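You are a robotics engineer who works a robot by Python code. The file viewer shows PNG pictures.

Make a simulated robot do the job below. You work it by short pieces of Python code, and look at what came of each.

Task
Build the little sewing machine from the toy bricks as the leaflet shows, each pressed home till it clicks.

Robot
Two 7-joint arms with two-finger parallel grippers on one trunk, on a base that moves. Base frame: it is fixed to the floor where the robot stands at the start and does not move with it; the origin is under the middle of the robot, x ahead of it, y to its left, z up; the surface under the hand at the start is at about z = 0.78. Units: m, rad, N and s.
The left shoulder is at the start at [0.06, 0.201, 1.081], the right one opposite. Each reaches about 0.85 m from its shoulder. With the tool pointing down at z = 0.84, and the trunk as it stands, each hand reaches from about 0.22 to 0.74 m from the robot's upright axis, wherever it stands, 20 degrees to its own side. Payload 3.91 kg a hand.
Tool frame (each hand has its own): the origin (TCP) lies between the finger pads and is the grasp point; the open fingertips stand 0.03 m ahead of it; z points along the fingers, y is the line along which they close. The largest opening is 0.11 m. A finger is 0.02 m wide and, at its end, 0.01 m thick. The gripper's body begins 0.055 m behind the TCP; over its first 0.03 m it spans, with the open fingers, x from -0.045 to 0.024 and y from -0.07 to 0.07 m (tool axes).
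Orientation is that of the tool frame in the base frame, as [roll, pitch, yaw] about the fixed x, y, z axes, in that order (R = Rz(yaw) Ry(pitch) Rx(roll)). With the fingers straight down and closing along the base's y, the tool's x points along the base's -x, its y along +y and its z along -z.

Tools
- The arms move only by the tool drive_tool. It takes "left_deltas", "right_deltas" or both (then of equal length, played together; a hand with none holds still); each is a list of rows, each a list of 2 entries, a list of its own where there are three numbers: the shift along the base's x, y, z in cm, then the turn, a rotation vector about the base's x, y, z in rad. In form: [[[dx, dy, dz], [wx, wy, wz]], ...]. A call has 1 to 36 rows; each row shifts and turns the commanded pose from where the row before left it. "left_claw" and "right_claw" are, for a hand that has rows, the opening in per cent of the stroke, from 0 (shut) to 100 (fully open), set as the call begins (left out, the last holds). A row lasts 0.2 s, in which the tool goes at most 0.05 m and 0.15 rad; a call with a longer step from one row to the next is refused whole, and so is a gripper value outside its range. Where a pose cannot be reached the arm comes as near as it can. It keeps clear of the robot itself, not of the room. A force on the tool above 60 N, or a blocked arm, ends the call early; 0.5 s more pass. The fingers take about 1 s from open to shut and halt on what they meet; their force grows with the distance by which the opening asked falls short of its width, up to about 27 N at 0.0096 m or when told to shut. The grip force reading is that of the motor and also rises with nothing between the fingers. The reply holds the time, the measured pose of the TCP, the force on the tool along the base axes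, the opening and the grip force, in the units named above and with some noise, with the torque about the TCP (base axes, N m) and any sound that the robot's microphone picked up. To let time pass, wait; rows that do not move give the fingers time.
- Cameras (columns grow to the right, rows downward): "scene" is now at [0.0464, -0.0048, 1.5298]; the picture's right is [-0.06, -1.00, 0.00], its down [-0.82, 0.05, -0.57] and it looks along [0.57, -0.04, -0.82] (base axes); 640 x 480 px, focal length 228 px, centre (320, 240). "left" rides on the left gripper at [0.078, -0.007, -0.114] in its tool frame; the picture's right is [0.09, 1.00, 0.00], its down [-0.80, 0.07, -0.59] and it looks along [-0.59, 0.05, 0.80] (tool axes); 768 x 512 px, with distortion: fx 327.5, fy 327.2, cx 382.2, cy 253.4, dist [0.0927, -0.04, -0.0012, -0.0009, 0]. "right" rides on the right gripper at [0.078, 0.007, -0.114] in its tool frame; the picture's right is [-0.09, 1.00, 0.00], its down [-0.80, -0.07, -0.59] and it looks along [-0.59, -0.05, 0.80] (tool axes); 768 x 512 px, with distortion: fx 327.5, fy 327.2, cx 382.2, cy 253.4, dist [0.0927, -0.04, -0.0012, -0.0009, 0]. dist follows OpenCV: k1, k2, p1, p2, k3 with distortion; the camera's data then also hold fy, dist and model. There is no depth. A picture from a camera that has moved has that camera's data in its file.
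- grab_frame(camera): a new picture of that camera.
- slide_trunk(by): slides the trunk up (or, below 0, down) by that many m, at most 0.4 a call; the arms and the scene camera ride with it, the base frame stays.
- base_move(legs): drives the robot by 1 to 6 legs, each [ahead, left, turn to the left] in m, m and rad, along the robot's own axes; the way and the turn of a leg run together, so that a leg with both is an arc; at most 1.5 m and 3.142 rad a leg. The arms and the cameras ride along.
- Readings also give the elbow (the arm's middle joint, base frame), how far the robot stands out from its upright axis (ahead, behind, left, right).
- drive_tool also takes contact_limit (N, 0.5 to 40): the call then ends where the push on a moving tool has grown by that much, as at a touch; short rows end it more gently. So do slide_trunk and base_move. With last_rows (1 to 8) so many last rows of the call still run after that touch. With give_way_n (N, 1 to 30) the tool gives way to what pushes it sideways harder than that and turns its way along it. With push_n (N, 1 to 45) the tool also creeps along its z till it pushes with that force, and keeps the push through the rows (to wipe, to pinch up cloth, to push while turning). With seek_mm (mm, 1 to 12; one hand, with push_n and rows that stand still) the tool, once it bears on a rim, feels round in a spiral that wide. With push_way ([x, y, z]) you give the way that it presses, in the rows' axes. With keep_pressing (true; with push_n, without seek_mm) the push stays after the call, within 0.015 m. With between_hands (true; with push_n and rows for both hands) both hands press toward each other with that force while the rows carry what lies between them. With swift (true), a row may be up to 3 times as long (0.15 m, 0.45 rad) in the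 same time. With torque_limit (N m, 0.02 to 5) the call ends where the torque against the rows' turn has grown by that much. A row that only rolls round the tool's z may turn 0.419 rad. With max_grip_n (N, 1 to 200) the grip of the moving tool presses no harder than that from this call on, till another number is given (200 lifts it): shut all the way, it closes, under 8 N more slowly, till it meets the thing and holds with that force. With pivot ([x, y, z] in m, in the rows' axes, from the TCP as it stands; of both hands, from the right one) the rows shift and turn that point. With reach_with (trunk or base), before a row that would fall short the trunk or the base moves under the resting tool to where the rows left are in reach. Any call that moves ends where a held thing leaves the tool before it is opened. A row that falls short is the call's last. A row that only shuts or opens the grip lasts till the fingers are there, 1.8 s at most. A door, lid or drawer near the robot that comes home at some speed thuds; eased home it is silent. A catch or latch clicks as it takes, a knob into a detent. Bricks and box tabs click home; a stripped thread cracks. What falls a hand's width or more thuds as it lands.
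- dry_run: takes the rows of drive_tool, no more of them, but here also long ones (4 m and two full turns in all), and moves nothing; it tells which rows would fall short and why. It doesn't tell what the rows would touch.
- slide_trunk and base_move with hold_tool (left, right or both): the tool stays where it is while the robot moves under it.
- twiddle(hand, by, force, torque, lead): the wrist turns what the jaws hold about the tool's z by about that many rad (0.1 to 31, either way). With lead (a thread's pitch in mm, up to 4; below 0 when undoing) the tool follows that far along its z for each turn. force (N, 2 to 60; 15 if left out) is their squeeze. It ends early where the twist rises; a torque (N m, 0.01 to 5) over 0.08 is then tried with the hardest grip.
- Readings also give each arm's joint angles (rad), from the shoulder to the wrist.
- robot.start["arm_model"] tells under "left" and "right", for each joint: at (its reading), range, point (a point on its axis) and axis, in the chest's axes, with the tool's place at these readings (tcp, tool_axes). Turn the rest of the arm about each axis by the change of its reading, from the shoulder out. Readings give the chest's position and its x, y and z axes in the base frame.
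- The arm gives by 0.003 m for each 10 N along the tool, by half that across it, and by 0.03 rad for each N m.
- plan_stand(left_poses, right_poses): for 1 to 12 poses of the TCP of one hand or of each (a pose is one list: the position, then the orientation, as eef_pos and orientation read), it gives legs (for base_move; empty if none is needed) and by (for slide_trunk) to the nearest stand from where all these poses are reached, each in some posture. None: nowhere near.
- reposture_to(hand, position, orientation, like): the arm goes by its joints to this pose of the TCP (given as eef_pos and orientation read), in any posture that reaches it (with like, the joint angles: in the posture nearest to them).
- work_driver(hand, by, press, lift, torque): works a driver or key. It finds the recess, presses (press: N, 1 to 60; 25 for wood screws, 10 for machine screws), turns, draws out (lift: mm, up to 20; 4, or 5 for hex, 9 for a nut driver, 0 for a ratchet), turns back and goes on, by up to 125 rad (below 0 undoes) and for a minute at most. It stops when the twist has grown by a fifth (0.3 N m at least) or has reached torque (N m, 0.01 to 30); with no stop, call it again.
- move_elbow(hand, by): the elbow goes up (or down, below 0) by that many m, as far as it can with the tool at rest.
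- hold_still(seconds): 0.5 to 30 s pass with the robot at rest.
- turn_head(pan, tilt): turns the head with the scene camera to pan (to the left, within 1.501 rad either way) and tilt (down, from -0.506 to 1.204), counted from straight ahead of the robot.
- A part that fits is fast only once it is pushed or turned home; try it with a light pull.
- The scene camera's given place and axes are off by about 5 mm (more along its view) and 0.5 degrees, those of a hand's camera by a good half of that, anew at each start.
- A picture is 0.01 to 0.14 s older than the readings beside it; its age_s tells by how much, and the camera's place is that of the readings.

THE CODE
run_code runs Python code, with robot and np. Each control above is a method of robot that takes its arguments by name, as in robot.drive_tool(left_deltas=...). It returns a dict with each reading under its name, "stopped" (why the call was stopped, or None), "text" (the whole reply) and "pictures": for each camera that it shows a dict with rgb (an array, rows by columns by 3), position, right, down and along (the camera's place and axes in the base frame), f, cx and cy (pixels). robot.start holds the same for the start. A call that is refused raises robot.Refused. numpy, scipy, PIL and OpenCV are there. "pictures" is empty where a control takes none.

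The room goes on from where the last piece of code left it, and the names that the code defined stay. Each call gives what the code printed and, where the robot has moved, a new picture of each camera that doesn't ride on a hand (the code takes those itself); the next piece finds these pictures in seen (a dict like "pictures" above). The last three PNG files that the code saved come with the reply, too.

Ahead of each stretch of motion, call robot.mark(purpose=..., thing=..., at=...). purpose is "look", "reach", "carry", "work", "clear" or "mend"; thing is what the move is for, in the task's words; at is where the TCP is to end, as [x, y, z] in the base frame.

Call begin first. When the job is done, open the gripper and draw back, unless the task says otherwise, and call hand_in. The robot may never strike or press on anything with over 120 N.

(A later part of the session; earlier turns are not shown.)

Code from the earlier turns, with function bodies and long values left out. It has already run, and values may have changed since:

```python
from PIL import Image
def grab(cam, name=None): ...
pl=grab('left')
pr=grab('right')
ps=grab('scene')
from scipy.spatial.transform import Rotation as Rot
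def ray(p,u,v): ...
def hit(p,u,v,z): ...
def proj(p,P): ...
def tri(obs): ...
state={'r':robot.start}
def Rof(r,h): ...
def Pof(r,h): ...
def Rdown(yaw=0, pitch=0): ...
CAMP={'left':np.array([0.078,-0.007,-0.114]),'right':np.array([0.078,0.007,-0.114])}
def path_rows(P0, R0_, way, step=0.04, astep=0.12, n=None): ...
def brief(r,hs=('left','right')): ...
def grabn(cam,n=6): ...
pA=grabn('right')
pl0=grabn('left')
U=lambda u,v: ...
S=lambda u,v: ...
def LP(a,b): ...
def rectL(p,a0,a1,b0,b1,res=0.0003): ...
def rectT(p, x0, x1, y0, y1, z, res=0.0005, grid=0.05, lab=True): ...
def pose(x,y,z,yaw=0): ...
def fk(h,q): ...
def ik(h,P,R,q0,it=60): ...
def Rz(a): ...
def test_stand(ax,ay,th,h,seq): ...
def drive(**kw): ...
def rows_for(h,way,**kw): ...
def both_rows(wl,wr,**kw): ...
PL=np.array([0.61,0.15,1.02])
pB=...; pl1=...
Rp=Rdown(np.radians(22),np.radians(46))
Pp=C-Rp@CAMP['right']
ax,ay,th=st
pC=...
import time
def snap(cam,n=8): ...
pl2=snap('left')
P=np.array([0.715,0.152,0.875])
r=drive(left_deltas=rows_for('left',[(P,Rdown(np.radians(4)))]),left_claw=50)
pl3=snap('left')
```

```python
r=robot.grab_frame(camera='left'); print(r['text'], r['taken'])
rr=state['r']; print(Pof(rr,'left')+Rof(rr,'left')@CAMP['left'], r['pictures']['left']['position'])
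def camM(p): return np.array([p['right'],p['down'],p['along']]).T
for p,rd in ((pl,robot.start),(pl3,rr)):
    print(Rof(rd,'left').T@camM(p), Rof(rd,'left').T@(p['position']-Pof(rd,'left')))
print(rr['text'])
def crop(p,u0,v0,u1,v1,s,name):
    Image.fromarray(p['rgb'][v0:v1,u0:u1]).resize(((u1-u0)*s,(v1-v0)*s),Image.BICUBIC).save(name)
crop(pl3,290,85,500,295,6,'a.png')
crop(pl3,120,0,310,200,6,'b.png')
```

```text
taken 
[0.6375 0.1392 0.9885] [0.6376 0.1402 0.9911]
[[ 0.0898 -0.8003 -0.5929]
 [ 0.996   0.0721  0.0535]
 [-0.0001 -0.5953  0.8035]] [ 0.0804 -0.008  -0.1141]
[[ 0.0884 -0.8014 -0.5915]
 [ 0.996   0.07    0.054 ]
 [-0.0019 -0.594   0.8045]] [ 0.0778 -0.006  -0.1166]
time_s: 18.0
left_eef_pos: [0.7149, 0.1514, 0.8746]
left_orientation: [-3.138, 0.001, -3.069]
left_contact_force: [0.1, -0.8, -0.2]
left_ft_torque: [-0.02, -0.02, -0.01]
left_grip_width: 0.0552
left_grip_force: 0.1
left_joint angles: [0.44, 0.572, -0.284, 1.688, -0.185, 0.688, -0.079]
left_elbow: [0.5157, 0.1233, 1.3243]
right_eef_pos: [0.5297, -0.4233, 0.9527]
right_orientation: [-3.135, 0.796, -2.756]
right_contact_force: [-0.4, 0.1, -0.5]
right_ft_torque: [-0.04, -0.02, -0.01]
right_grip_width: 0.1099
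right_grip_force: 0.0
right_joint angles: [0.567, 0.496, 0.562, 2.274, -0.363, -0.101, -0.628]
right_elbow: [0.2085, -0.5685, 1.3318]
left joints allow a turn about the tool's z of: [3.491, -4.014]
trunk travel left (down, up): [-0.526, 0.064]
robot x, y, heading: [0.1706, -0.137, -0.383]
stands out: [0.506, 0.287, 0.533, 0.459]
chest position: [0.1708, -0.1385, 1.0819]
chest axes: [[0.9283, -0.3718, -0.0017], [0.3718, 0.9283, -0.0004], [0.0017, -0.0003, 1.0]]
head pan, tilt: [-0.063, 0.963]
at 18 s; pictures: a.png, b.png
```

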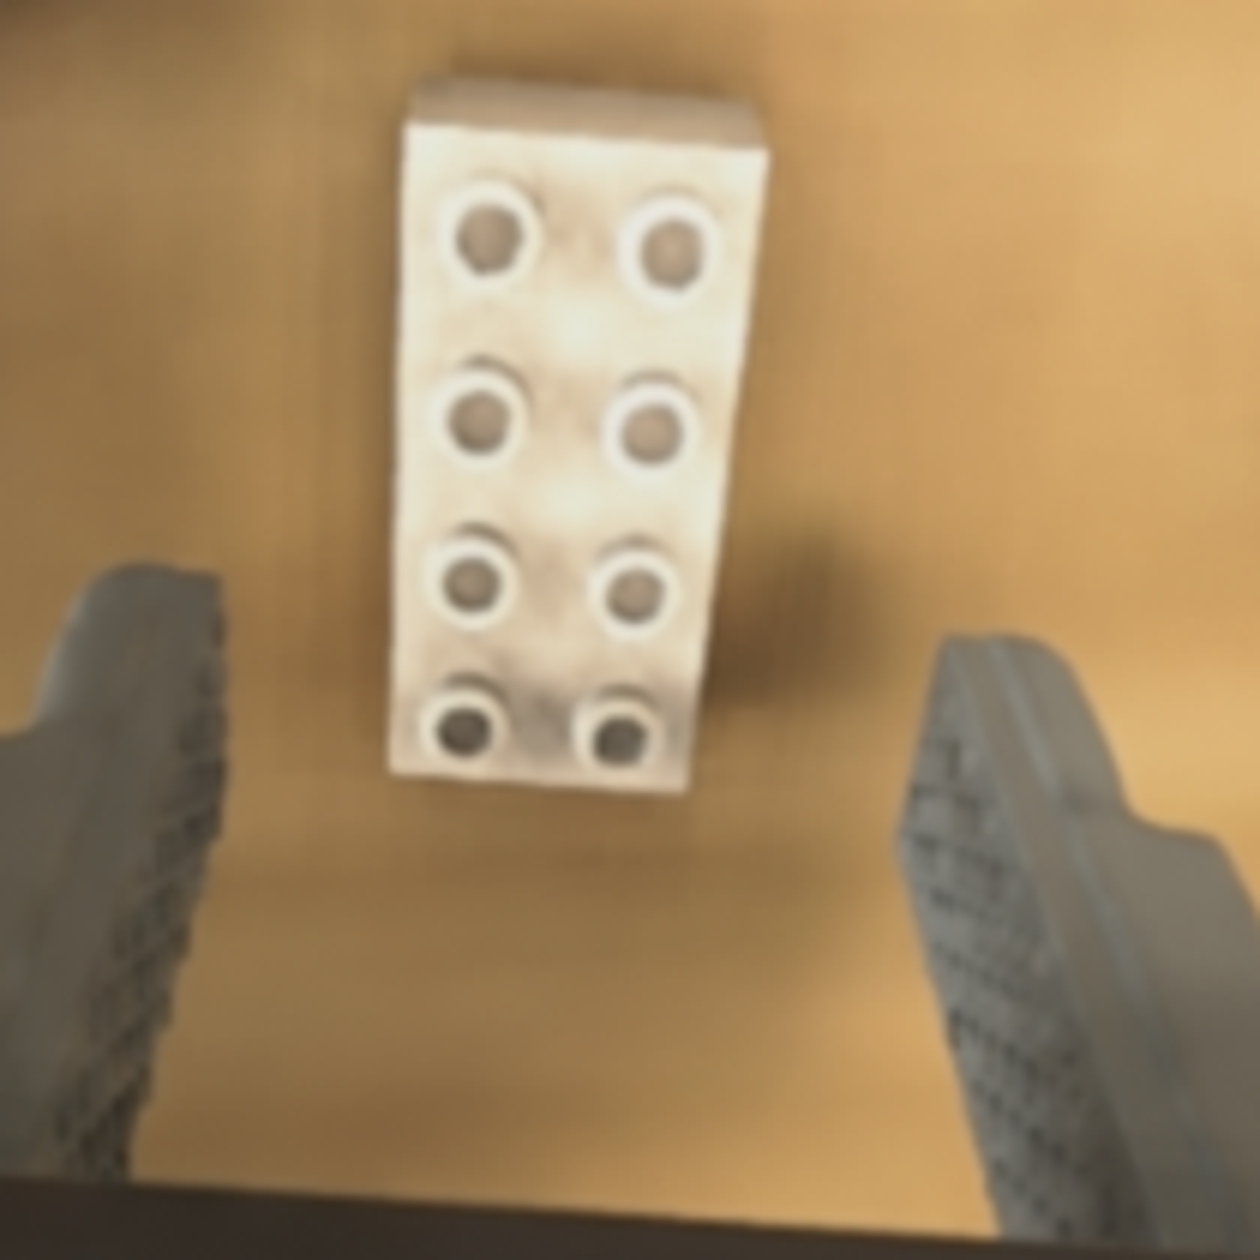

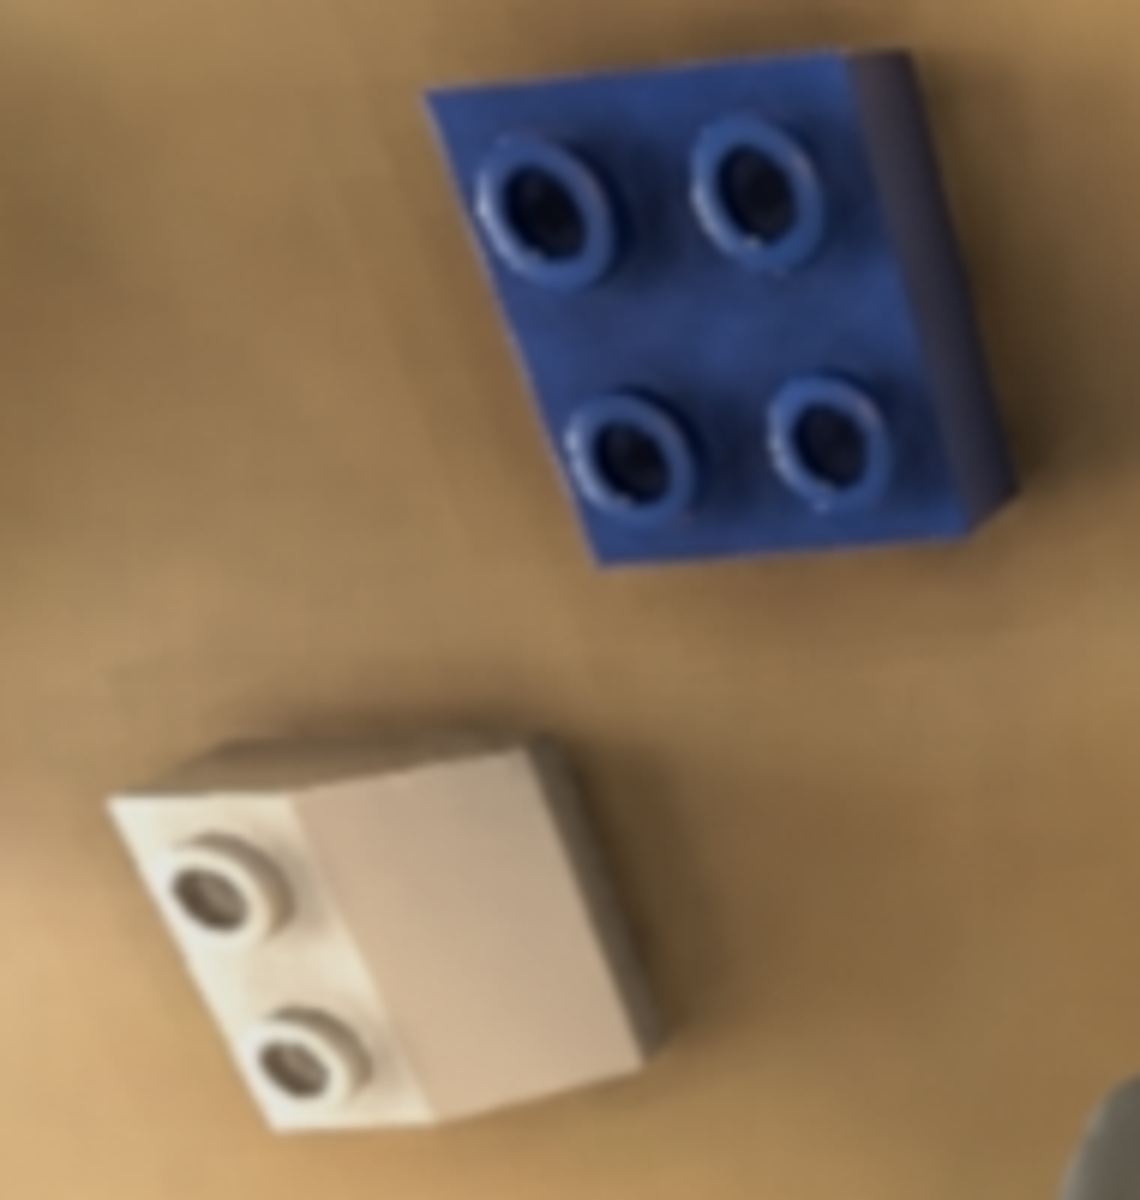

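```python
src=r'''
import numpy as np, cv2
from scipy.spatial.transform import Rotation as Rot
from scipy.optimize import least_squares
from scipy.ndimage import map_coordinates
from PIL import Image
G=dict(p=0.016,H=0.0192,sh=0.004,ri=0.003,ro=0.0047,gap=0.0002,lip=0.005)
CAL={'left':np.zeros(6),'right':np.zeros(6),'scene':np.zeros(6)}
def Rz(a): return Rot.from_euler('z',a).as_matrix()
def rv(v): return Rot.from_rotvec(v).as_matrix()
def camM(p): return np.array([p['right'],p['down'],p['along']]).T
def orth(M):
    U,_,Vt=np.linalg.svd(M); return U@Vt
def campose(p,cal=None,extra=None):
    M=orth(camM(p)); c=np.array(p['position'],float)
    k=CAL[p['cam']] if cal is None else cal
    c=c+M@k[:3]; M=M@rv(k[3:])
    e=p.get('fix') if extra is None else extra
    if e is not None: c=c+e[:3]; M=rv(e[3:])@M
    return c,M
def pj(p,X,cp=None):
    c,M=campose(p) if cp is None else cp
    Y=(np.atleast_2d(X)-c)@M; x=Y[:,0]/Y[:,2]; y=Y[:,1]/Y[:,2]
    if 'dist' in p:
        k1,k2,p1,p2,k3=p['dist']; r2=x*x+y*y; s=1+k1*r2+k2*r2*r2
        bad=(r2>2.6)|(Y[:,2]<0.01)
        xd=x*s+2*p1*x*y+p2*(r2+2*x*x); yd=y*s+p1*(r2+2*y*y)+2*p2*x*y
        uv=np.stack([p['cx']+p['f']*xd,p['cy']+p['fy']*yd],1); uv[bad]=-999; return uv
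    return np.stack([p['cx']+p['f']*x,p['cy']+p['f']*y],1)
def rayc(p,u,v):
    c,M=campose(p)
    K=np.array([[p['f'],0,p['cx']],[0,p.get('fy',p['f']),p['cy']],[0,0,1]])
    x,y=cv2.undistortPoints(np.array([[[u,v]]],float),K,np.array(p.get('dist',np.zeros(5)),float))[0,0]
    d=M@[x,y,1]; return c,d/np.linalg.norm(d)
def hitc(p,u,v,z):
    c,d=rayc(p,u,v); return c+d*(z-c[2])/d[2]
class Obj:
    def __init__(s,name,kind,nx,ny,t,yaw=0,R=None):
        s.name=name; s.kind=kind; s.nx=nx; s.ny=ny; s.t=np.array(t,float); s.R=Rz(yaw) if R is None else R
    def copy(s): return Obj(s.name,s.kind,s.nx,s.ny,s.t.copy(),R=s.R.copy())
    @property
    def yaw(s): return np.arctan2(s.R[1,0],s.R[0,0])
    def h(s,g=None):
        g=g or G
        return g['H'] if s.kind in('brick','slope','round') else (g.get('Hb',g['H']/3) if s.kind=='base' else g.get('Hp',g['H']/3))
    def half(s,g=None):
        g=g or G; return s.nx*g['p']/2-g['gap']/2, s.ny*g['p']/2-g['gap']/2
    def studs(s,g=None):
        g=g or G
        if s.kind=='tile': return np.zeros((0,2))
        a=np.array([[(i-(s.nx-1)/2)*g['p'],(j-(s.ny-1)/2)*g['p']] for i in range(s.nx) for j in range(s.ny)])
        return a[a[:,0]<0] if s.kind=='slope' else a   # slope falls toward +x
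    def edges(s,g=None):
        g=g or G; a,b=s.half(g); h=s.h(g); P=[];T=[];K=[]
        def seg(A,B,n,k):
            A=np.array(A,float);B=np.array(B,float); f=(np.arange(n)+1.)/(n+1)
            P.append(A+f[:,None]*(B-A)); T.append(np.tile((B-A)/np.linalg.norm(B-A),(n,1))); K.append(np.full(n,k))
        def circ(x,y,z,r,n,k):
            t=np.arange(n)*2*np.pi/n
            P.append(np.stack([x+r*np.cos(t),y+r*np.sin(t),np.full(n,z)],1)); T.append(np.stack([-np.sin(t),np.cos(t),0*t],1)); K.append(np.full(n,k))
        if s.kind=='round':
            circ(0,0,h,g.get('rr',a),40,0); circ(0,0,0,g.get('rr',a),40,1)
        else:
            for sg in(-1,1):
                if s.kind=='slope':
                    seg([-a,sg*b,h],[0,sg*b,h],8,0); seg([0,sg*b,h],[a,sg*b,g['lip']],10,0)
                else: seg([-a,sg*b,h],[a,sg*b,h],8*s.nx,0)
                hh=g['lip'] if (s.kind=='slope' and sg>0) else h
                seg([sg*a,-b,hh],[sg*a,b,hh],8*s.ny,0)
                seg([-a,sg*b,0],[a,sg*b,0],5*s.nx,1); seg([sg*a,-b,0],[sg*a,b,0],5*s.ny,1)
                if s.kind in('brick','slope') and hh>0.01 or (s.kind=='brick'):
                    for s2 in(-1,1): seg([sg*a,s2*b,0],[sg*a,s2*b,hh],6,2)
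            if s.kind=='slope': seg([0,-b,h],[0,b,h],12,0)
        for x,y in s.studs(g):
            circ(x,y,h+g['sh'],g['ri'],12,3); circ(x,y,h+g['sh'],g['ro'],12,4)
        return np.vstack(P),np.vstack(T),np.concatenate(K)
    def blocks(s,c,X,eps=0.0004,grow=0):
        o=(c-s.t)@s.R; D=(X-s.t)@s.R-o; L=np.linalg.norm(D,axis=1); D=D/L[:,None]; a,b=s.half(); h=s.h()
        a+=grow;b+=grow
        out=np.zeros(len(X),bool)
        def cyl(x,y,z0,z1,r):
            ox,oy=o[0]-x,o[1]-y; A=D[:,0]**2+D[:,1]**2+1e-12; B=ox*D[:,0]+oy*D[:,1]; C=ox*ox+oy*oy-r*r
            di=B*B-A*C; sq=np.sqrt(np.maximum(di,0)); ta=(z0-o[2])/D[:,2]; tb=(z1-o[2])/D[:,2]
            t0=np.maximum((-B-sq)/A,np.minimum(ta,tb)); t1=np.minimum((-B+sq)/A,np.maximum(ta,tb))
            return (di>0)&(t0<t1)&(t0<L-eps)&(t1>0)
        if s.kind=='round': out|=cyl(0,0,-grow,h+grow,G.get('rr',a-grow)+grow)
        else:
            pl=[([1,0,0],a),([-1,0,0],a),([0,1,0],b),([0,-1,0],b),([0,0,1],h+grow),([0,0,-1],grow)]
            if s.kind=='slope':
                n=np.array([h-G['lip'],0,a]); pl.append((n,n[2]*(h+grow)))
            out|=convex(o,D,L,pl,eps)
        for x,y in s.studs(): out|=cyl(x,y,h,h+G['sh']+grow,G['ro']+grow)
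        return out
def convex(o,D,L,pl,eps):
    t0=np.zeros(len(D)); t1=np.full(len(D),9.)
    for n,d in pl:
        n=np.array(n,float); den=D@n; den=np.where(np.abs(den)<1e-12,1e-12,den); t=(d-o@n)/den
        t0=np.where(den<0,np.maximum(t0,t),t0); t1=np.where(den>0,np.minimum(t1,t),t1)
    return (t0<t1)&(t0<L-eps)
MOUNT={}
def toolpose(p):
    Rm,tm=MOUNT[p['cam']]; R=orth(camM(p))@Rm.T; return np.array(p['position'])-R@tm,R
def hand_blocks(P,R,w,c,X,body=True):
    o=(c-P)@R; D=(X-P)@R-o; L=np.linalg.norm(D,axis=1); D=D/L[:,None]; out=np.zeros(len(X),bool)
    def box(x0,x1,y0,y1,z0,z1): return convex(o,D,L,[([1,0,0],x1),([-1,0,0],-x0),([0,1,0],y1),([0,-1,0],-y0),([0,0,1],z1),([0,0,-1],-z0)],0.0)
    for sg in(-1,1):
        for (a,b,z0,z1) in((w/2-0.0015,w/2+0.012,-0.06,0.0315),(w/2-0.0015,w/2+0.021,-0.06,0.014)):
            out|=box(-0.0125,0.0125,min(sg*a,sg*b),max(sg*a,sg*b),z0,z1)
    if body: out|=box(-0.06,0.028,-0.08,0.08,-0.16,-0.052)
    return out
def visible(p,X,scene,me=None):
    c,M=campose(p); uv=pj(p,X); H,W=p['rgb'].shape[:2]
    ok=(uv[:,0]>5)&(uv[:,0]<W-6)&(uv[:,1]>5)&(uv[:,1]<H-6)
    for o in scene:
        if o is me: ok&=~o.blocks(c,X)
        else: ok&=~o.blocks(c,X,eps=0.002,grow=0.0005)
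    if p['cam']!='scene':
        P,R=toolpose(p); ok&=~hand_blocks(P,R,p.get('w',0.11),c,X)
        ok&=uv[:,1]<(272+(uv[:,0]-150)*0.045 if p['cam']=='left' else 296-(uv[:,0]-150)*0.05)
    for (P,R,w) in p.get('others',[]): ok&=~hand_blocks(P,R,w,c,X)
    return ok
def grads(p):
    if 'gx' not in p:
        im=np.sqrt(np.asarray(p.get('img',p['rgb']),np.float32)+8)*16
        im=cv2.GaussianBlur(im,(0,0),0.5)
        p['gx']=cv2.Scharr(im,cv2.CV_32F,1,0)/32; p['gy']=cv2.Scharr(im,cv2.CV_32F,0,1)/32
    return p['gx'],p['gy']
def gmag(p,uv,n,interp=cv2.INTER_CUBIC):
    gx,gy=grads(p); sh=uv.shape[:-1]; u=uv[...,0].reshape(sh[0],-1).astype(np.float32); v=uv[...,1].reshape(sh[0],-1).astype(np.float32)
    a=cv2.remap(gx,u,v,interp).reshape(*sh,3); b=cv2.remap(gy,u,v,interp).reshape(*sh,3)
    return np.linalg.norm(a*n[...,0:1]+b*n[...,1:2],axis=-1)
def normals(p,X,T):
    uv=pj(p,X); t=pj(p,X+T*1e-4)-uv; t/=np.linalg.norm(t,axis=1)[:,None]+1e-12
    return uv,np.stack([-t[:,1],t[:,0]],1)
WK=np.array([1,0.5,0.6,1,0.4])
def measure(p,o,scene,rng=2.5,thr=2.0,wk=None):
    wk=WK if wk is None else wk
    L,T,K=o.edges(); X=L@o.R.T+o.t; idx=np.where(visible(p,X,scene,o)&(wk[K]>0))[0]
    if len(idx)==0: return idx,np.zeros((0,2)),np.zeros((0,2)),np.zeros(0)
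    uv,n=normals(p,X[idx],T[idx]@o.R.T); s=np.arange(-rng,rng+.01,0.25)
    g=gmag(p,uv[:,None]+s[None,:,None]*n[:,None],n[:,None])
    pk=np.zeros_like(g,bool); pk[:,1:-1]=(g[:,1:-1]>=g[:,:-2])&(g[:,1:-1]>g[:,2:])
    sc=np.where(pk,g*np.exp(-0.5*(s/(rng*0.5))**2),0); k=np.clip(sc.argmax(1),1,len(s)-2); ar=np.arange(len(idx))
    y0,y1,y2=g[ar,k-1],g[ar,k],g[ar,k+1]; d=s[k]+0.25*np.clip(0.5*(y0-y2)/(y0-2*y1+y2-1e-9),-1,1)
    ok=(sc.max(1)>0)&(y1>thr); w=wk[K[idx]]*np.minimum(y1/8,1)
    return idx[ok],(uv+d[:,None]*n)[ok],n[ok],w[ok]
def coarse(p,o,scene,dxy=0.008,dyaw=0.1,step=0.0008,ystep=0.025,axes=None):
    L,T,K=o.edges(); X=L@o.R.T+o.t; idx=np.where(visible(p,X,scene,o))[0]; best=(-1,None)
    s=np.arange(-dxy,dxy+1e-9,step); A=np.eye(3) if axes is None else axes
    D=np.array([a*A[:,0]+b*A[:,1] for a in s for b in s])
    cp=campose(p)
    for a in (np.arange(-dyaw,dyaw+1e-9,ystep) if o.kind!='round' and dyaw>0 else [0]):
        R=Rz(a)@o.R; X=L[idx]@R.T+o.t; uv,n=normals(p,X,T[idx]@R.T)
        UV=pj(p,(X[None]+D[:,None]).reshape(-1,3),cp).reshape(len(D),-1,2)
        sc=(np.sqrt(gmag(p,UV,n[None],cv2.INTER_LINEAR))*WK[K[idx]]).mean(1); k=sc.argmax()
        if sc[k]>best[0]: best=(sc[k],R,o.t+D[k])
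    o.R,o.t=best[1],best[2]; return best[0]
def fit(ps,o,scene,sig=(1,1,1e-6,1e-6,1e-6,1),rngs=(3,2,1.5,1.5),wk=None,quiet=False):
    ps=ps if isinstance(ps,list) else [ps]; sig=np.array(sig,float); t0,R0=o.t.copy(),o.R.copy(); x=np.zeros(6)
    if o.kind=='round': sig=sig.copy(); sig[5]=1e-6
    L=o.edges()[0]; cps=[campose(p) for p in ps]
    for rng in rngs:
        ms=[measure(p,o,scene,rng,wk=wk) for p in ps]
        def res(x):
            R=rv(x[3:])@R0; out=[]
            for p,cp,(idx,m,n,w) in zip(ps,cps,ms):
                if len(idx): out.append(((pj(p,L[idx]@R.T+t0+x[:3],cp)-m)*n).sum(1)*w)
            return np.concatenate(out)
        def full(y):
            x=y*np.minimum(sig,1e-2); e=res(x); e=np.sign(e)*0.4*np.sqrt(np.log1p((e/0.4)**2)); return np.r_[e,x/sig]
        so=least_squares(full,x/np.minimum(sig,1e-2),diff_step=None); x=so.x*np.minimum(sig,1e-2); o.t=t0+x[:3]; o.R=rv(x[3:])@R0
    e=res(x); o.n=len(e); o.rms=np.sqrt(np.mean(e**2))
    if not quiet: print(f'{o.name}: t {np.round(o.t*1000,2)} rpy {np.round(Rot.from_matrix(o.R).as_euler("xyz",degrees=True),2)} n {o.n} rms {o.rms:.2f}')
    return o
def overlay(p,objs,scene=None,name='a.png',box=None,size=1100,flip=False,pad=15,draw=True):
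    scene=objs if scene is None else scene; UV=[]
    for o in objs:
        L,T,K=o.edges(); X=L@o.R.T+o.t; UV.append(pj(p,X[visible(p,X,scene,o)]))
    A=np.vstack(UV); H,W=p['rgb'].shape[:2]
    if box is None: box=(max(int(A[:,0].min())-pad,0),max(int(A[:,1].min())-pad,0),min(int(A[:,0].max())+pad,W),min(int(A[:,1].max())+pad,H))
    u0,v0,u1,v1=box; s=size/max(u1-u0,v1-v0)
    im=cv2.resize(p['rgb'][v0:v1,u0:u1],None,fx=s,fy=s,interpolation=cv2.INTER_CUBIC)
    if draw:
      for k,uv in enumerate(UV):
        for u,v in uv: cv2.circle(im,(int(((u-u0+.5)*s-.5)*16),int(((v-v0+.5)*s-.5)*16)),20,[(255,0,255),(0,90,255),(255,255,0)][k%3],-1,cv2.LINE_AA,4)
    if flip: im=im[::-1,::-1]
    if name: Image.fromarray(np.ascontiguousarray(im)).save(name)
    return im
'''
open('vis.py','w').write(src); exec(src)
def nominal_mount(sg):
    # nominal mount: 36.5 deg tilt, 5.1 deg side turn
    M=np.array([[0.0888,-0.8008,-0.5923],[0.996,0.0712,0.0531],[0,-0.5947,0.804]])
    if sg>0: M=M*np.array([[-1,1,1],[1,-1,-1],[1,1,1]])
    return orth(M),np.array([0.078,sg*0.007,-0.114])
MOUNT['left']=nominal_mount(-1); MOUNT['right']=nominal_mount(1)
for p in (pl,pl0,pl1,pl2,pl3): p['cam']='left'
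for p in (pr,pA,pB,pC): p['cam']='right'
pl3['w']=0.055
for p in (pl,pl0,pl1,pl2,pl3,pr,pA,pB,pC):
    P,R=toolpose(p); print(P,Rot.from_matrix(R).as_euler('xyz'))
print(pl['position'],pl0['position'],pl1['position'],pl2['position'])
zt=0.78
def mk(name,kind,nx,ny,x,y,yaw): return Obj(name,kind,nx,ny,[x,y,zt],np.radians(yaw))
T={o.name:o for o in [mk('W24c','brick',4,2,0.714,0.153,4),mk('W24b','brick',4,2,0.695,-0.031,-30),mk('W24a','brick',4,2,0.481,0.218,80),
 mk('T24a','brick',4,2,0.836,0.008,-43),mk('T24b','brick',4,2,0.818,0.272,-7),mk('R22','brick',2,2,0.803,0.353,-5),mk('B22','brick',2,2,0.671,0.077,14),
 mk('W23a','brick',3,2,0.684,0.262,97),mk('W23b','brick',3,2,0.647,0.336,4),mk('T22a','brick',2,2,0.598,0.156,40),mk('T22b','brick',2,2,0.50,-0.086,5),
 mk('P28','plate',8,2,0.505,0.097,19),mk('T23','brick',3,2,0.408,0.222,80),mk('Ot','tile',2,2,0.566,0.287,0),mk('Rt','tile',2,2,0.418,0.010,0),
 mk('Ga','round',1,1,0.603,0.0,0),mk('Gb','round',1,1,0.408,0.115,0),mk('K','round',1,1,0.549,0.007,0),mk('Sa','slope',2,2,0.727,0.04,115),mk('Sb','slope',2,2,0.733,0.325,-135)]}
overlay(pl3,list(T.values()),name='a.png',box=(0,0,768,330),size=1536); overlay(pl2,list(T.values()),name='b.png',box=(0,0,768,330),size=1536);overlay(pl0,list(T.values()),name='c.png',box=(0,0,768,330),size=1536);
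```

```text
[0.4226 0.137  1.0415] [-3.1412 -0.0002  3.141 ]
[0.4223 0.1368 1.0406] [-3.1405 -0.0017 -3.1412]
[0.6089 0.1502 1.0206] [ 3.1413  0.0027 -3.141 ]
[0.6097 0.1503 1.02  ] [-3.1416  0.0019  3.1404]
[0.7149 0.1526 0.8771] [-3.1396 -0.0001 -3.0694]
[ 0.4192 -0.1501  1.0734] [-3.1408 -0.0017 -3.1411]
[ 0.7653 -0.3312  1.0211] [-3.1407  0.9062 -2.8781]
[ 0.8087 -0.3007  0.9297] [ 3.1335  0.826  -2.8116]
[ 0.5304 -0.4246  0.9521] [-3.1298  0.8006 -2.7525]
[0.3446 0.1301 1.1555] [0.3445 0.1299 1.1547] [0.5306 0.1431 1.1344] [0.5315 0.1434 1.1339]
at 18 s; pictures: a.png, b.png, c.png
```

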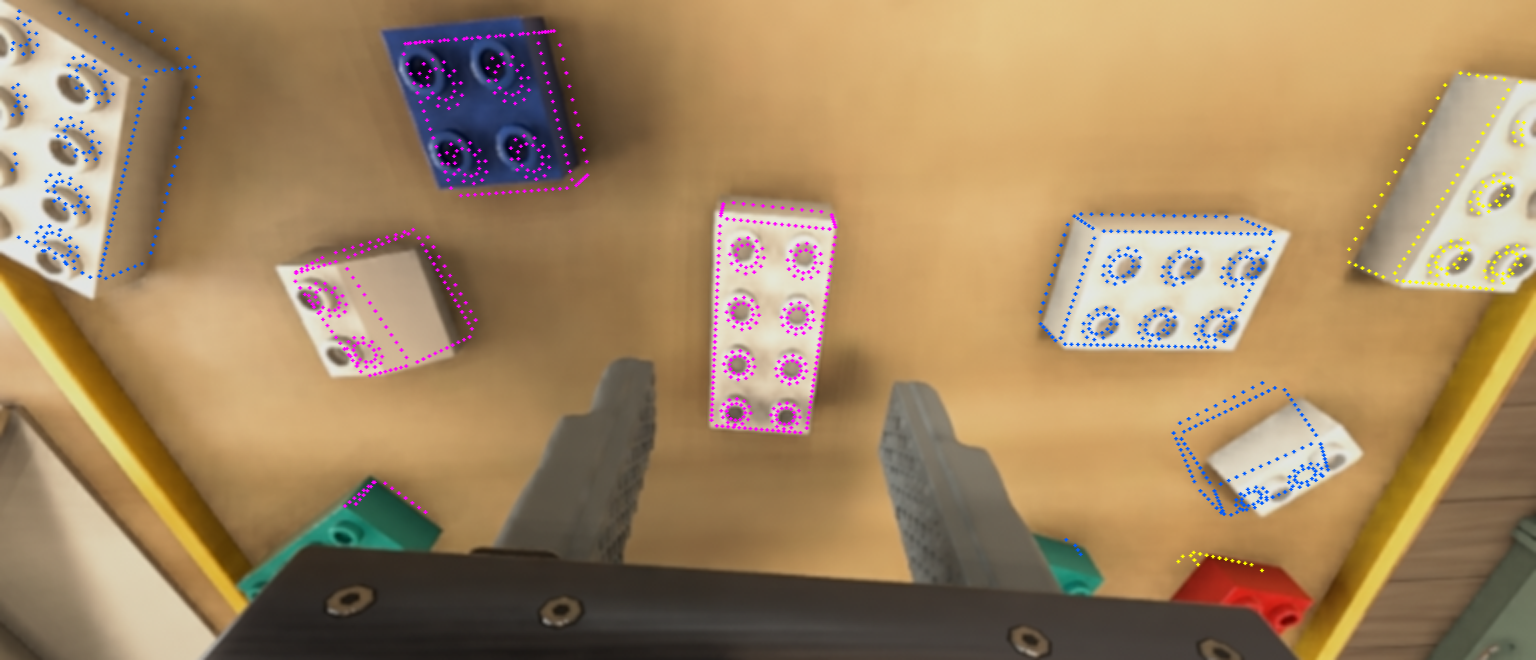

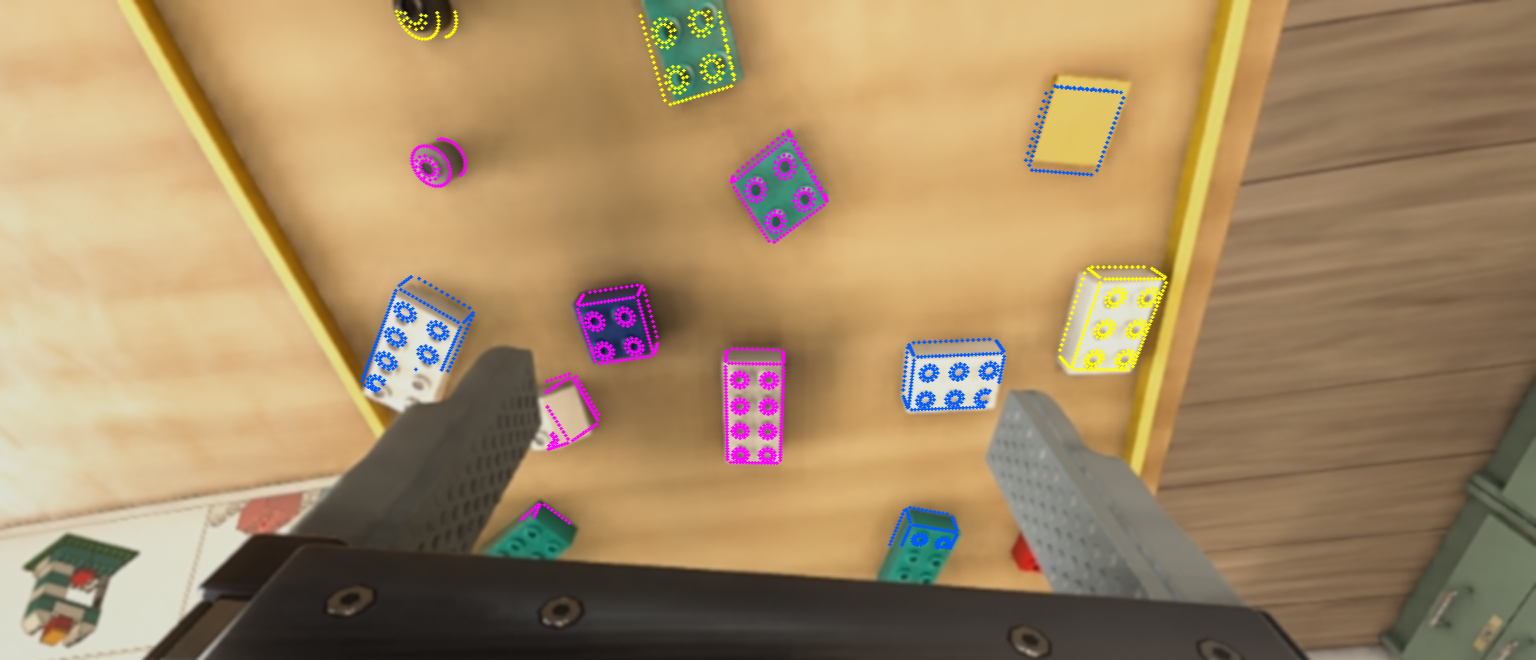

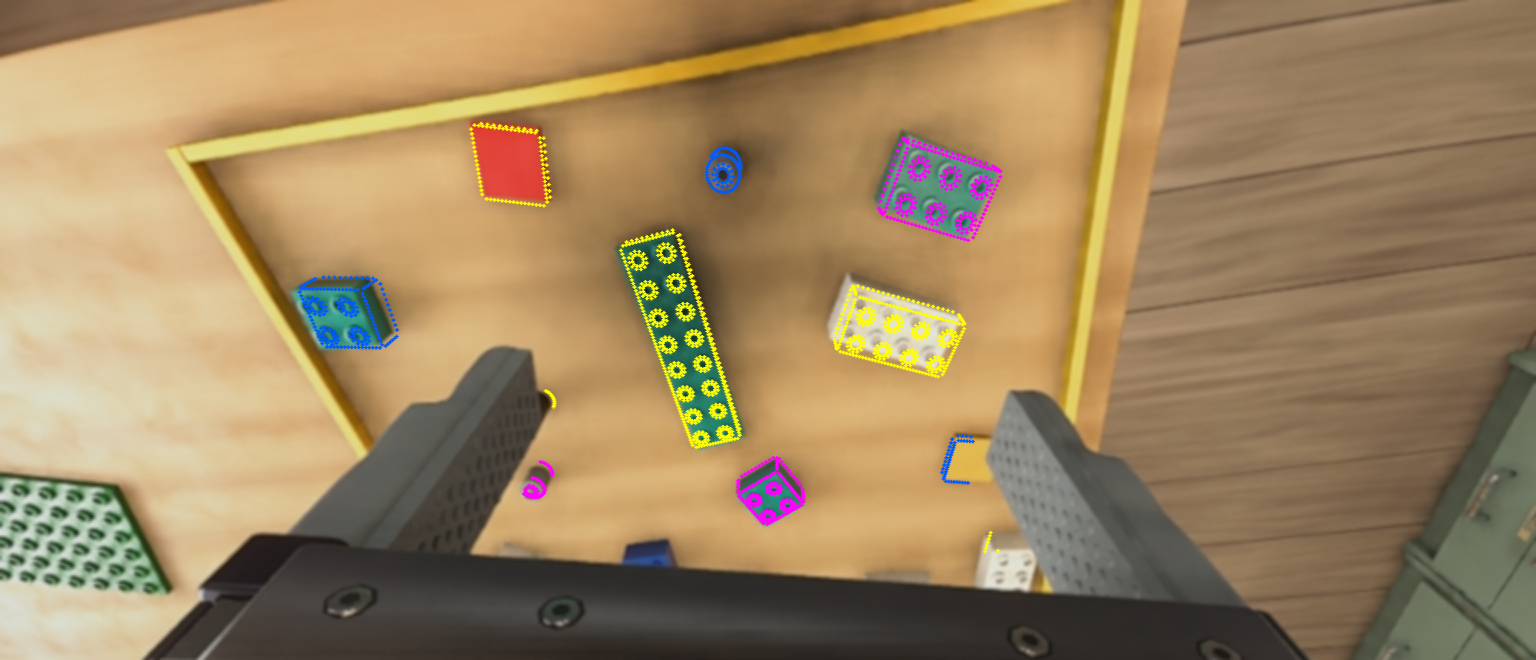

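```python
src2=r'''
from scipy.sparse import lil_matrix
def bundle(meas,objs,cams=('left',),geo=('p','H','sh','ri','ro','gap','Hp'),fixsig=(0.0006,0.0012),zfree=True,extra=None,calprior=None,verbose=True):
    # meas: list of (p, name, idx, m, n, w); objs: dict name->Obj (all lying on a level plane of their own group)
    views=[]; 
    for m in meas:
        if not any(m[0] is v for v in views): views.append(m[0])
    names=sorted({m[1] for m in meas}); groups=sorted({getattr(objs[n],'grp','tray') for n in names})
    sl={}; x0=[]; sc=[]
    def add(k,v,s): sl[k]=slice(len(x0),len(x0)+len(v)); x0.extend(v); sc.extend([s]*len(v) if np.isscalar(s) else s)
    for c in cams: add(c,CAL[c],[1e-3]*3+[3e-3]*3)
    for g in geo: add(g,[G[g]],1e-4)
    for g in groups: add('z'+g,[np.mean([objs[n].t[2] for n in names if getattr(objs[n],'grp','tray')==g])],1e-3)
    for n in names: add(n,[*objs[n].t[:2],objs[n].yaw],[1e-3,1e-3,0.02])
    for i,v in enumerate(views): add(i,v.get('fix',np.zeros(6)),[1e-3]*3+[3e-3]*3)
    x0=np.array(x0,float); sc=np.array(sc); vi=[[i for i,v in enumerate(views) if v is m[0]][0] for m in meas]
    G0=dict(p=(0.016,0.0005),H=(0.0192,0.001),sh=(0.004,0.001),ri=(0.003,0.001),ro=(0.0047,0.001),gap=(0.0002,0.0005),Hp=(0.0064,0.002),Hb=(0.0064,0.002),lip=(0.005,0.002),rr=(0.0078,0.001))
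    def res(y,raw=False):
        x=x0+y*sc; g=dict(G); g.update({k:x[sl[k]][0] for k in geo})
        cps=[campose(v,x[sl[v['cam']]] if v['cam'] in cams else None,x[sl[i]]) for i,v in enumerate(views)]
        W={}
        for n in names:
            a=x[sl[n]]; W[n]=edge_cache(objs[n],g)@Rz(a[2]).T+[a[0],a[1],x[sl['z'+getattr(objs[n],'grp','tray')]][0]]
        es=[((pj(m[0],W[m[1]][m[2]],cps[i])-m[3])*m[4]).sum(1)*m[5] for m,i in zip(meas,vi)]
        if raw: return es
        e=np.concatenate(es); e=np.sign(e)*0.4*np.sqrt(np.log1p((e/0.4)**2))/0.6
        pr=[x[sl[c]]/np.array([0.002]*3+[0.004]*3) for c in cams]+[(x[sl[k]]-G0[k][0])/G0[k][1] for k in geo]
        pr+=[x[sl[i]]/np.array([fixsig[0]]*3+[fixsig[1]]*3) for i in range(len(views))]
        if extra: pr.append(extra(x,sl))
        return np.concatenate([e]+pr)
    so=least_squares(res,np.zeros(len(x0)),max_nfev=25,diff_step=None); x=x0+so.x*sc
    sd=np.sqrt(np.diag(np.linalg.pinv(so.jac.T@so.jac)))*sc
    for c in cams: CAL[c]=x[sl[c]].copy()
    for k in geo: G[k]=float(x[sl[k]][0])
    for n in names:
        a=x[sl[n]]; objs[n].t=np.array([a[0],a[1],x[sl['z'+getattr(objs[n],'grp','tray')]][0]]); objs[n].R=Rz(a[2])
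    for i,v in enumerate(views): v['fix']=x[sl[i]].copy()
    if verbose:
        e=np.concatenate(res(so.x,True)); print('n',len(e),'rms',np.sqrt(np.mean(e**2)).round(3),'med',np.median(np.abs(e)).round(3))
        for k in list(cams)+list(geo)+['z'+g for g in groups]: print('  ',k,np.round(x[sl[k]]*1000,2),'+-',np.round(sd[sl[k]]*1000,2))
        for i,v in enumerate(views): print('   view',i,v['cam'],np.round(x[sl[i]]*1000,2))
_EC={}
def edge_cache(o,g):
    k=(o.kind,o.nx,o.ny,tuple(sorted(g.items())))
    if k not in _EC:
        if len(_EC)>600: _EC.clear()
        _EC[k]=o.edges(g)[0]
    return _EC[k]
'''
open('vis2.py','w').write(src2); exec(src2)
G['Hp']=0.0064; G['Hb']=0.0064; G['rr']=0.0078
for o in T.values(): o.t[2]=0.783
T['Sb'].t[:2]=[0.736,0.335]
meas=[]; chk=[]
for p in (pl0,pl1,pl2,pl3):
    sc=list(T.values()); loc=[]
    for o in sc:
        L,_,K=o.edges(); f=visible(p,L@o.R.T+o.t,sc,o).sum()/max((~o.blocks(campose(p)[0],L@o.R.T+o.t)).sum(),1)
        if f<0.55: continue
        c=o.copy(); s2=[c if q is o else q for q in sc]; coarse(p,c,s2,dxy=0.0072,dyaw=0.15); fit(p,c,s2); loc.append(c)
        meas.append((p,o.name,*measure(p,c,s2,1.5)))
    chk.append(overlay(p,loc,name=None,box=(0,0,768,300),size=1536)); print()
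Image.fromarray(np.vstack([chk[0],chk[2],chk[3]])).save('a.png')
```

```text
W24a: t [474.55 213.11 783.  ] rpy [-0.   -0.   77.68] n 269 rms 0.42
T22a: t [596.38 155.77 783.  ] rpy [ 0.    0.   40.23] n 189 rms 0.50
T22b: t [498.8 -87.7 783. ] rpy [-0.   -0.   10.51] n 186 rms 0.48
P28: t [503.65  97.48 783.  ] rpy [ 0.    0.   21.61] n 568 rms 0.51
T23: t [405.48 218.87 783.  ] rpy [ 0.    0.   76.09] n 233 rms 0.39
Rt: t [415.75  10.86 783.  ] rpy [0.   0.   1.79] n 83 rms 0.39
Ga: t [603.04   0.21 783.  ] rpy [-0. -0. -0.] n 53 rms 0.39
Gb: t [407.21 115.22 783.  ] rpy [-0.  0.  0.] n 72 rms 0.49

W24c: t [712.01 151.98 783.  ] rpy [-0.   -0.    5.11] n 280 rms 0.49
W24b: t [698.33 -30.89 783.  ] rpy [ -0.    -0.   -27.77] n 181 rms 0.45
B22: t [669.37  75.77 783.  ] rpy [-0.    0.   14.32] n 181 rms 0.46
W23a: t [683.79 260.79 783.  ] rpy [-0.   -0.   97.57] n 206 rms 0.44
W23b: t [647.54 332.89 783.  ] rpy [ 0.   -0.    6.22] n 219 rms 0.45
T22a: t [596.69 156.37 783.  ] rpy [ 0.    0.   39.87] n 183 rms 0.48
Ot: t [561.66 286.14 783.  ] rpy [ 0.    0.   -0.01] n 84 rms 0.14
Ga: t [603.08   0.82 783.  ] rpy [-0. -0. -0.] n 81 rms 0.34
K: t [547.17   6.85 783.  ] rpy [-0.  0.  0.] n 38 rms 0.22

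W24c: t [711.74 152.03 783.  ] rpy [ 0.   -0.    4.81] n 272 rms 0.48
W24b: t [697.79 -30.73 783.  ] rpy [ -0.    -0.   -27.92] n 188 rms 0.47
B22: t [668.89  75.86 783.  ] rpy [-0.  -0.  14.7] n 176 rms 0.48
W23a: t [683.99 261.08 783.  ] rpy [-0.   -0.   97.64] n 184 rms 0.43
W23b: t [647.78 333.13 783.  ] rpy [ 0.   -0.    6.06] n 213 rms 0.42
T22a: t [596.39 156.46 783.  ] rpy [ 0.    0.   40.37] n 178 rms 0.41
Ot: t [561.85 286.59 783.  ] rpy [ 0.   -0.   -0.23] n 84 rms 0.12
Ga: t [602.65   1.16 783.  ] rpy [-0. -0.  0.] n 81 rms 0.34
K: t [546.75   7.23 783.  ] rpy [ 0.  0. -0.] n 35 rms 0.19

W24c: t [711.54 152.04 783.  ] rpy [0.  0.  4.6] n 266 rms 0.61
W24b: t [697.89 -32.67 783.  ] rpy [ -0.    -0.   -27.28] n 145 rms 0.47
B22: t [668.78  74.68 783.  ] rpy [ 0.   -0.   14.52] n 177 rms 0.43
W23a: t [683.21 262.75 783.  ] rpy [-0.  -0.  97.9] n 239 rms 0.68
W23b: t [647.23 335.73 783.  ] rpy [ 0.   -0.    6.77] n 113 rms 0.39
Sa: t [728.72  36.25 783.  ] rpy [ -0.     0.   102.43] n 142 rms 0.46
Sb: t [730.04 328.92 783.  ] rpy [  -0.     -0.   -121.03] n 88 rms 0.41
at 18 s; pictures: a.png
```

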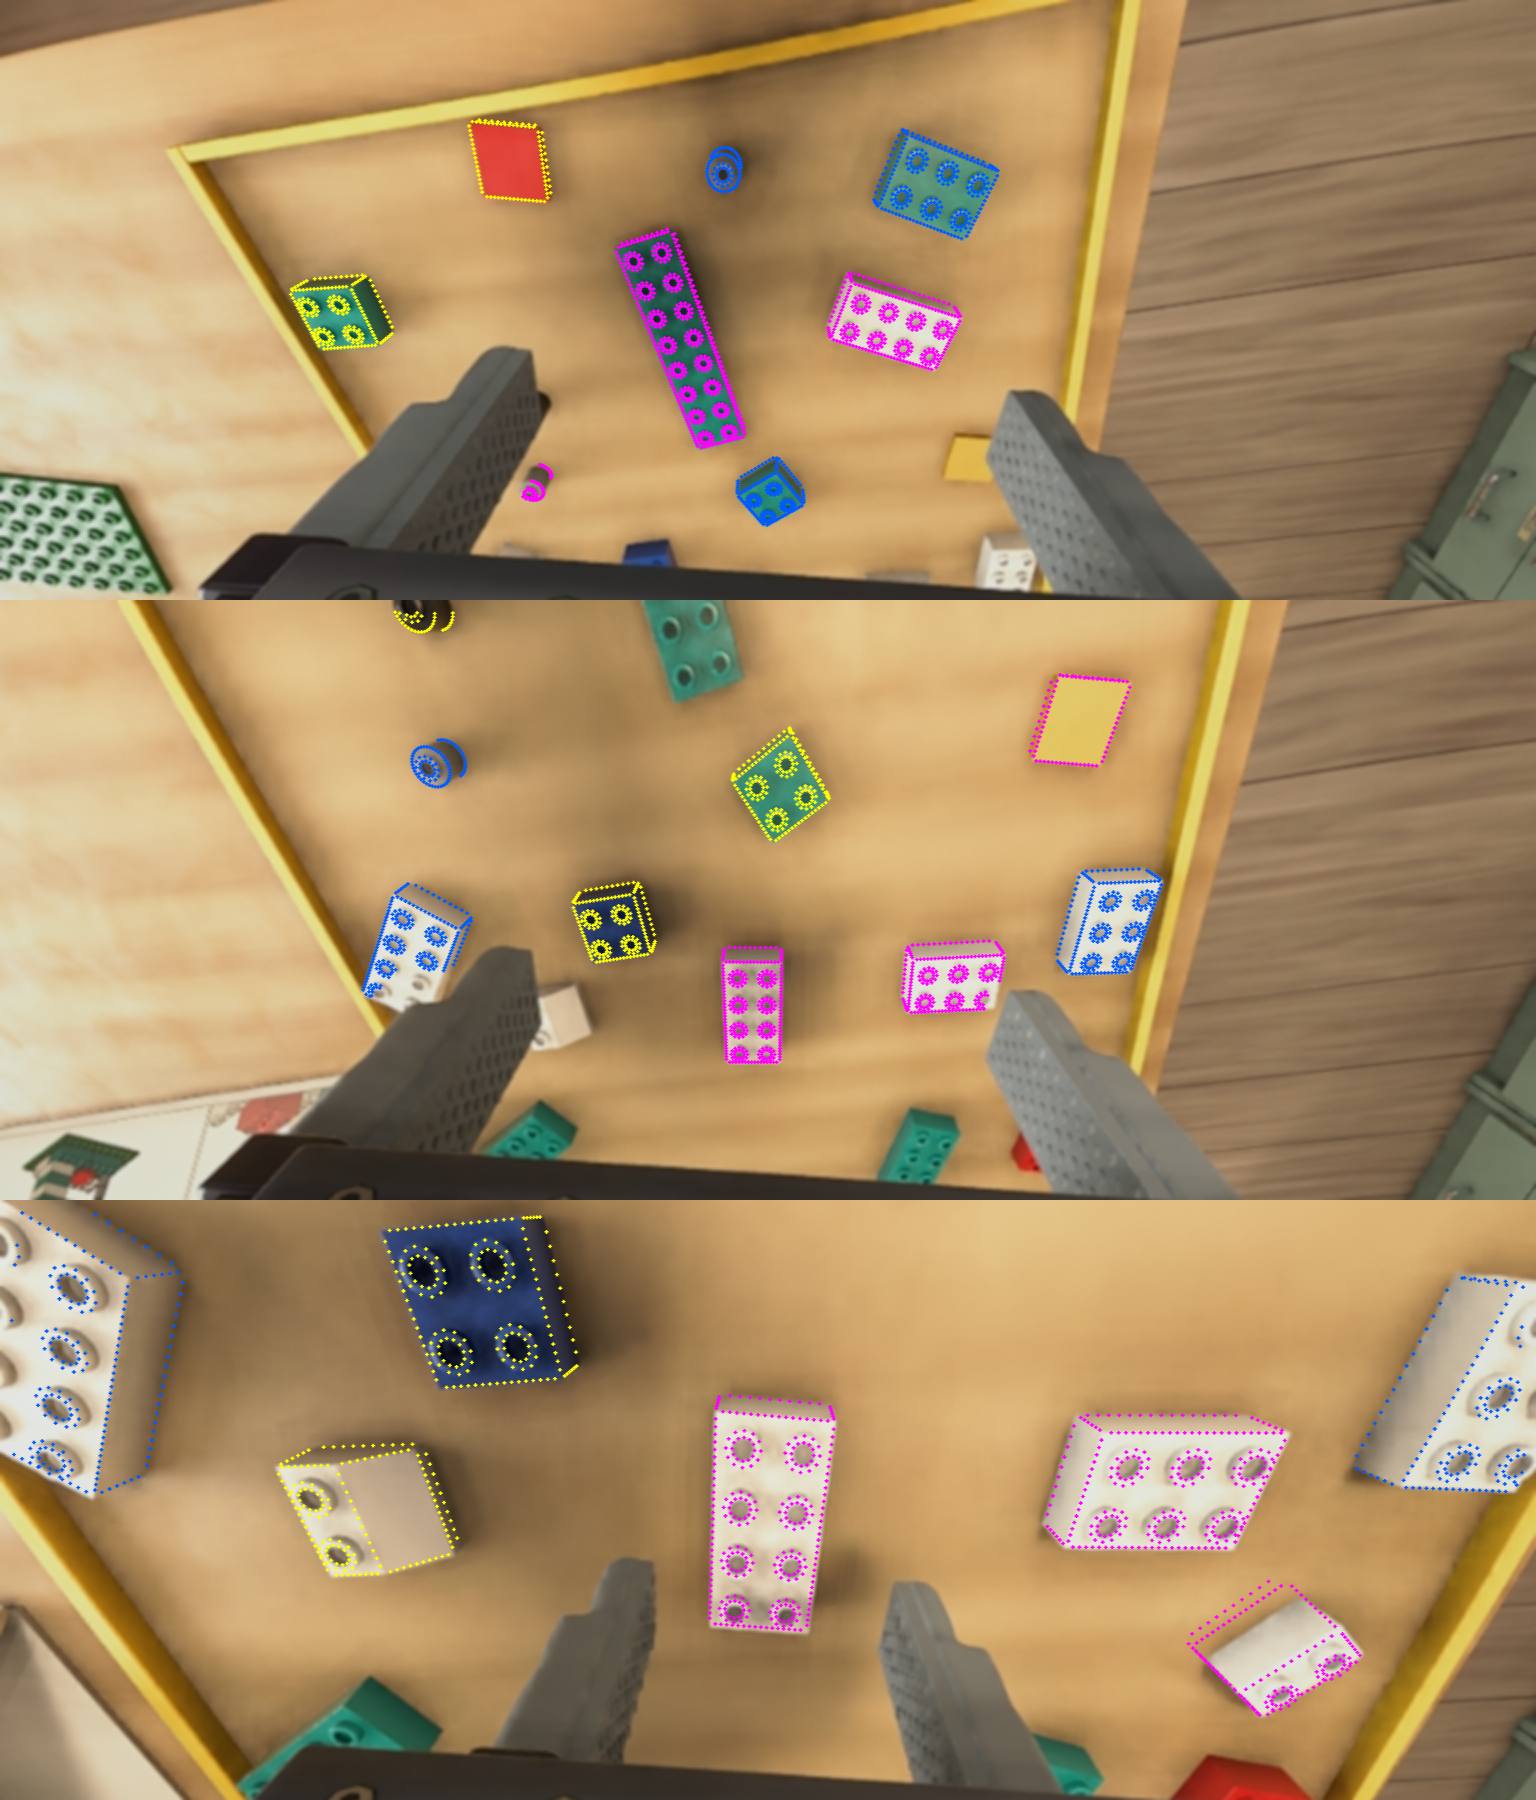

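```python
for o in loc: 
    if o.name in('Sa',): T[o.name].R=o.R.copy(); T[o.name].t=o.t.copy()
T['Sb'].R=Rz(np.radians(59)); T['Sb'].t[:2]=np.array([0.730,0.329])+0.016*np.array([np.cos(1.03),np.sin(1.03)])
meas=[m for m in meas if m[1]!='Sb']
for n,yw in dict(W24a=77.7,T22b=10.5,P28=21.6,T23=76).items(): T[n].R=Rz(np.radians(yw))
T['W24a'].t[:2]=[0.4745,0.213]
t0=time.time(); bundle(meas,T); print(time.time()-t0)
for n in('T24a','T24b','R22','Sb'): T[n].t[2]=T['W24c'].t[2]
def gather(views,objs,fmin=0.3,rng=1.5):
    out=[]; sc=list(objs.values())
    for p in views:
        for o in sc:
            L,_,K=o.edges(); X=L@o.R.T+o.t; f=visible(p,X,sc,o).sum()/max((~o.blocks(campose(p)[0],X)).sum(),1)
            if f>=fmin: out.append((p,o.name,*measure(p,o,sc,rng)))
    return out
sc=list(T.values())
for n,p in(('Sb',pl3),('T24a',pr),('T24b',pr),('R22',pr),('T24a',pl2),('T24b',pl2)):
    if n=='T24a' and p is pr: continue
    coarse(p,T[n],sc,0.008,0.15); fit(p,T[n],sc)
for o in sc: print(o.name,o.t,np.degrees(o.yaw).round(1))
Image.fromarray(np.vstack([overlay(p,sc,name=None,box=(0,0,768,350),size=1536) for p in (pr,pl2,pl3)])).save('a.png')
```

```text
n 5585 rms 0.403 med 0.184
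   left [ 0.5  -0.16 -0.13  1.97 -2.01 -4.33] +- [1.98 1.98 1.99 1.57 1.68 2.37]
   p [15.99] +- [0.05]
   H [18.15] +- [0.14]
   sh [4.4] +- [0.06]
   ri [2.62] +- [0.02]
   ro [4.72] +- [0.05]
   gap [0.32] +- [0.05]
   Hp [3.02] +- [0.48]
   ztray [787.65] +- [2.23]
   view 0 left [ 0.65  0.12  0.58  0.77 -1.67 -0.34]
   view 1 left [-0.03  0.18  0.23 -0.16  0.87 -0.89]
   view 2 left [-0.04  0.03  0.22 -0.89  0.36  1.17]
   view 3 left [-0.58 -0.33 -1.02 -0.14  0.58  0.27]
11.570354461669922
Sb: t [732.1  334.71 787.65] rpy [ 0.   -0.   58.31] n 118 rms 0.44
Traceback (most recent call last):
  File "code20", line 20, in <module>
    coarse(p,T[n],sc,0.008,0.15); fit(p,T[n],sc)
    ~~~~~~^^^^^^^^^^^^^^^^^^^^^^
cv2.error: OpenCV(4.12.0) /io/opencv/modules/imgproc/src/imgwarp.cpp:1703: error: (-215:Assertion failed) !_map1.empty() in function 'remap'
at 18 s; pictures: none, as the robot has not moved
```

```python
G['H']=0.0192; G['Hp']=0.0064
for o in T.values(): o.t[2]=0.7868
for n in('T24a','T24b'):
    coarse(pl2,T[n],sc,0.008,0.15); fit(pl2,T[n],sc)
for o in sc: print(o.name,o.t,np.degrees(o.yaw).round(1))
Image.fromarray(np.vstack([overlay(p,sc,name=None,box=(0,0,768,350),size=1536) for p in (pr,pl2,pl3)])).save('a.png')
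# finger tip corners (inner face): near and far corner
def intool(p,u,v,y):
    c,d=rayc(p,u,v); P,R=toolpose(p); 
    e=p.get('fix',np.zeros(6)); P=P+e[:3]
    c=R.T@(c-P); d=R.T@d; return c+d*(y-c[1])/d[1]
c6=lambda u,v:(290+(u+.5)/6-.5,85+(v+.5)/6-.5)
print(intool(pl3,*c6(219,575),-0.0276),intool(pl3,*c6(227,780),-0.0276),intool(pl3,*c6(944,636),0.0276),intool(pl3,*c6(895,840),0.0276))
crop(pl2,200,150,330,280,8,'b.png'); crop(pl2,460,170,590,300,8,'c.png')
```

```text
T24a: t [827.55   8.58 786.8 ] rpy [  0.    -0.   -44.13] n 27 rms 0.32
T24b: t [810.67 270.49 786.8 ] rpy [-0.   -0.   -7.92] n 104 rms 0.44
W24c [0.7089 0.1514 0.7868] 5.1
W24b [ 0.6962 -0.0299  0.7868] -27.3
W24a [0.4736 0.2118 0.7868] 77.9
T24a [0.8276 0.0086 0.7868] -44.1
T24b [0.8107 0.2705 0.7868] -7.9
R22 [0.803  0.353  0.7868] -5.0
B22 [0.667  0.0756 0.7868] 14.8
W23a [0.6806 0.2587 0.7868] 97.9
W23b [0.6446 0.3296 0.7868] 6.6
T22a [0.5948 0.1553 0.7868] 40.5
T22b [ 0.4987 -0.0865  0.7868] 10.4
P28 [0.504  0.0971 0.7868] 21.8
T23 [0.4052 0.2175 0.7868] 76.2
Ot [0.5602 0.2846 0.7868] 0.0
Rt [0.4163 0.0108 0.7868] 1.9
Ga [0.6016 0.0014 0.7868] -10.0
Gb [0.407  0.1148 0.7868] 0.0
K [0.5464 0.0073 0.7868] -13.5
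Sa [0.7257 0.0384 0.7868] 102.5
Sb [0.7321 0.3347 0.7868] 58.3
[ 0.0114 -0.0276  0.0319] [-0.0087 -0.0276  0.0348] [0.0165 0.0276 0.0212] [-0.0016  0.0276  0.0218]
at 18 s; pictures: b.png, c.png
```

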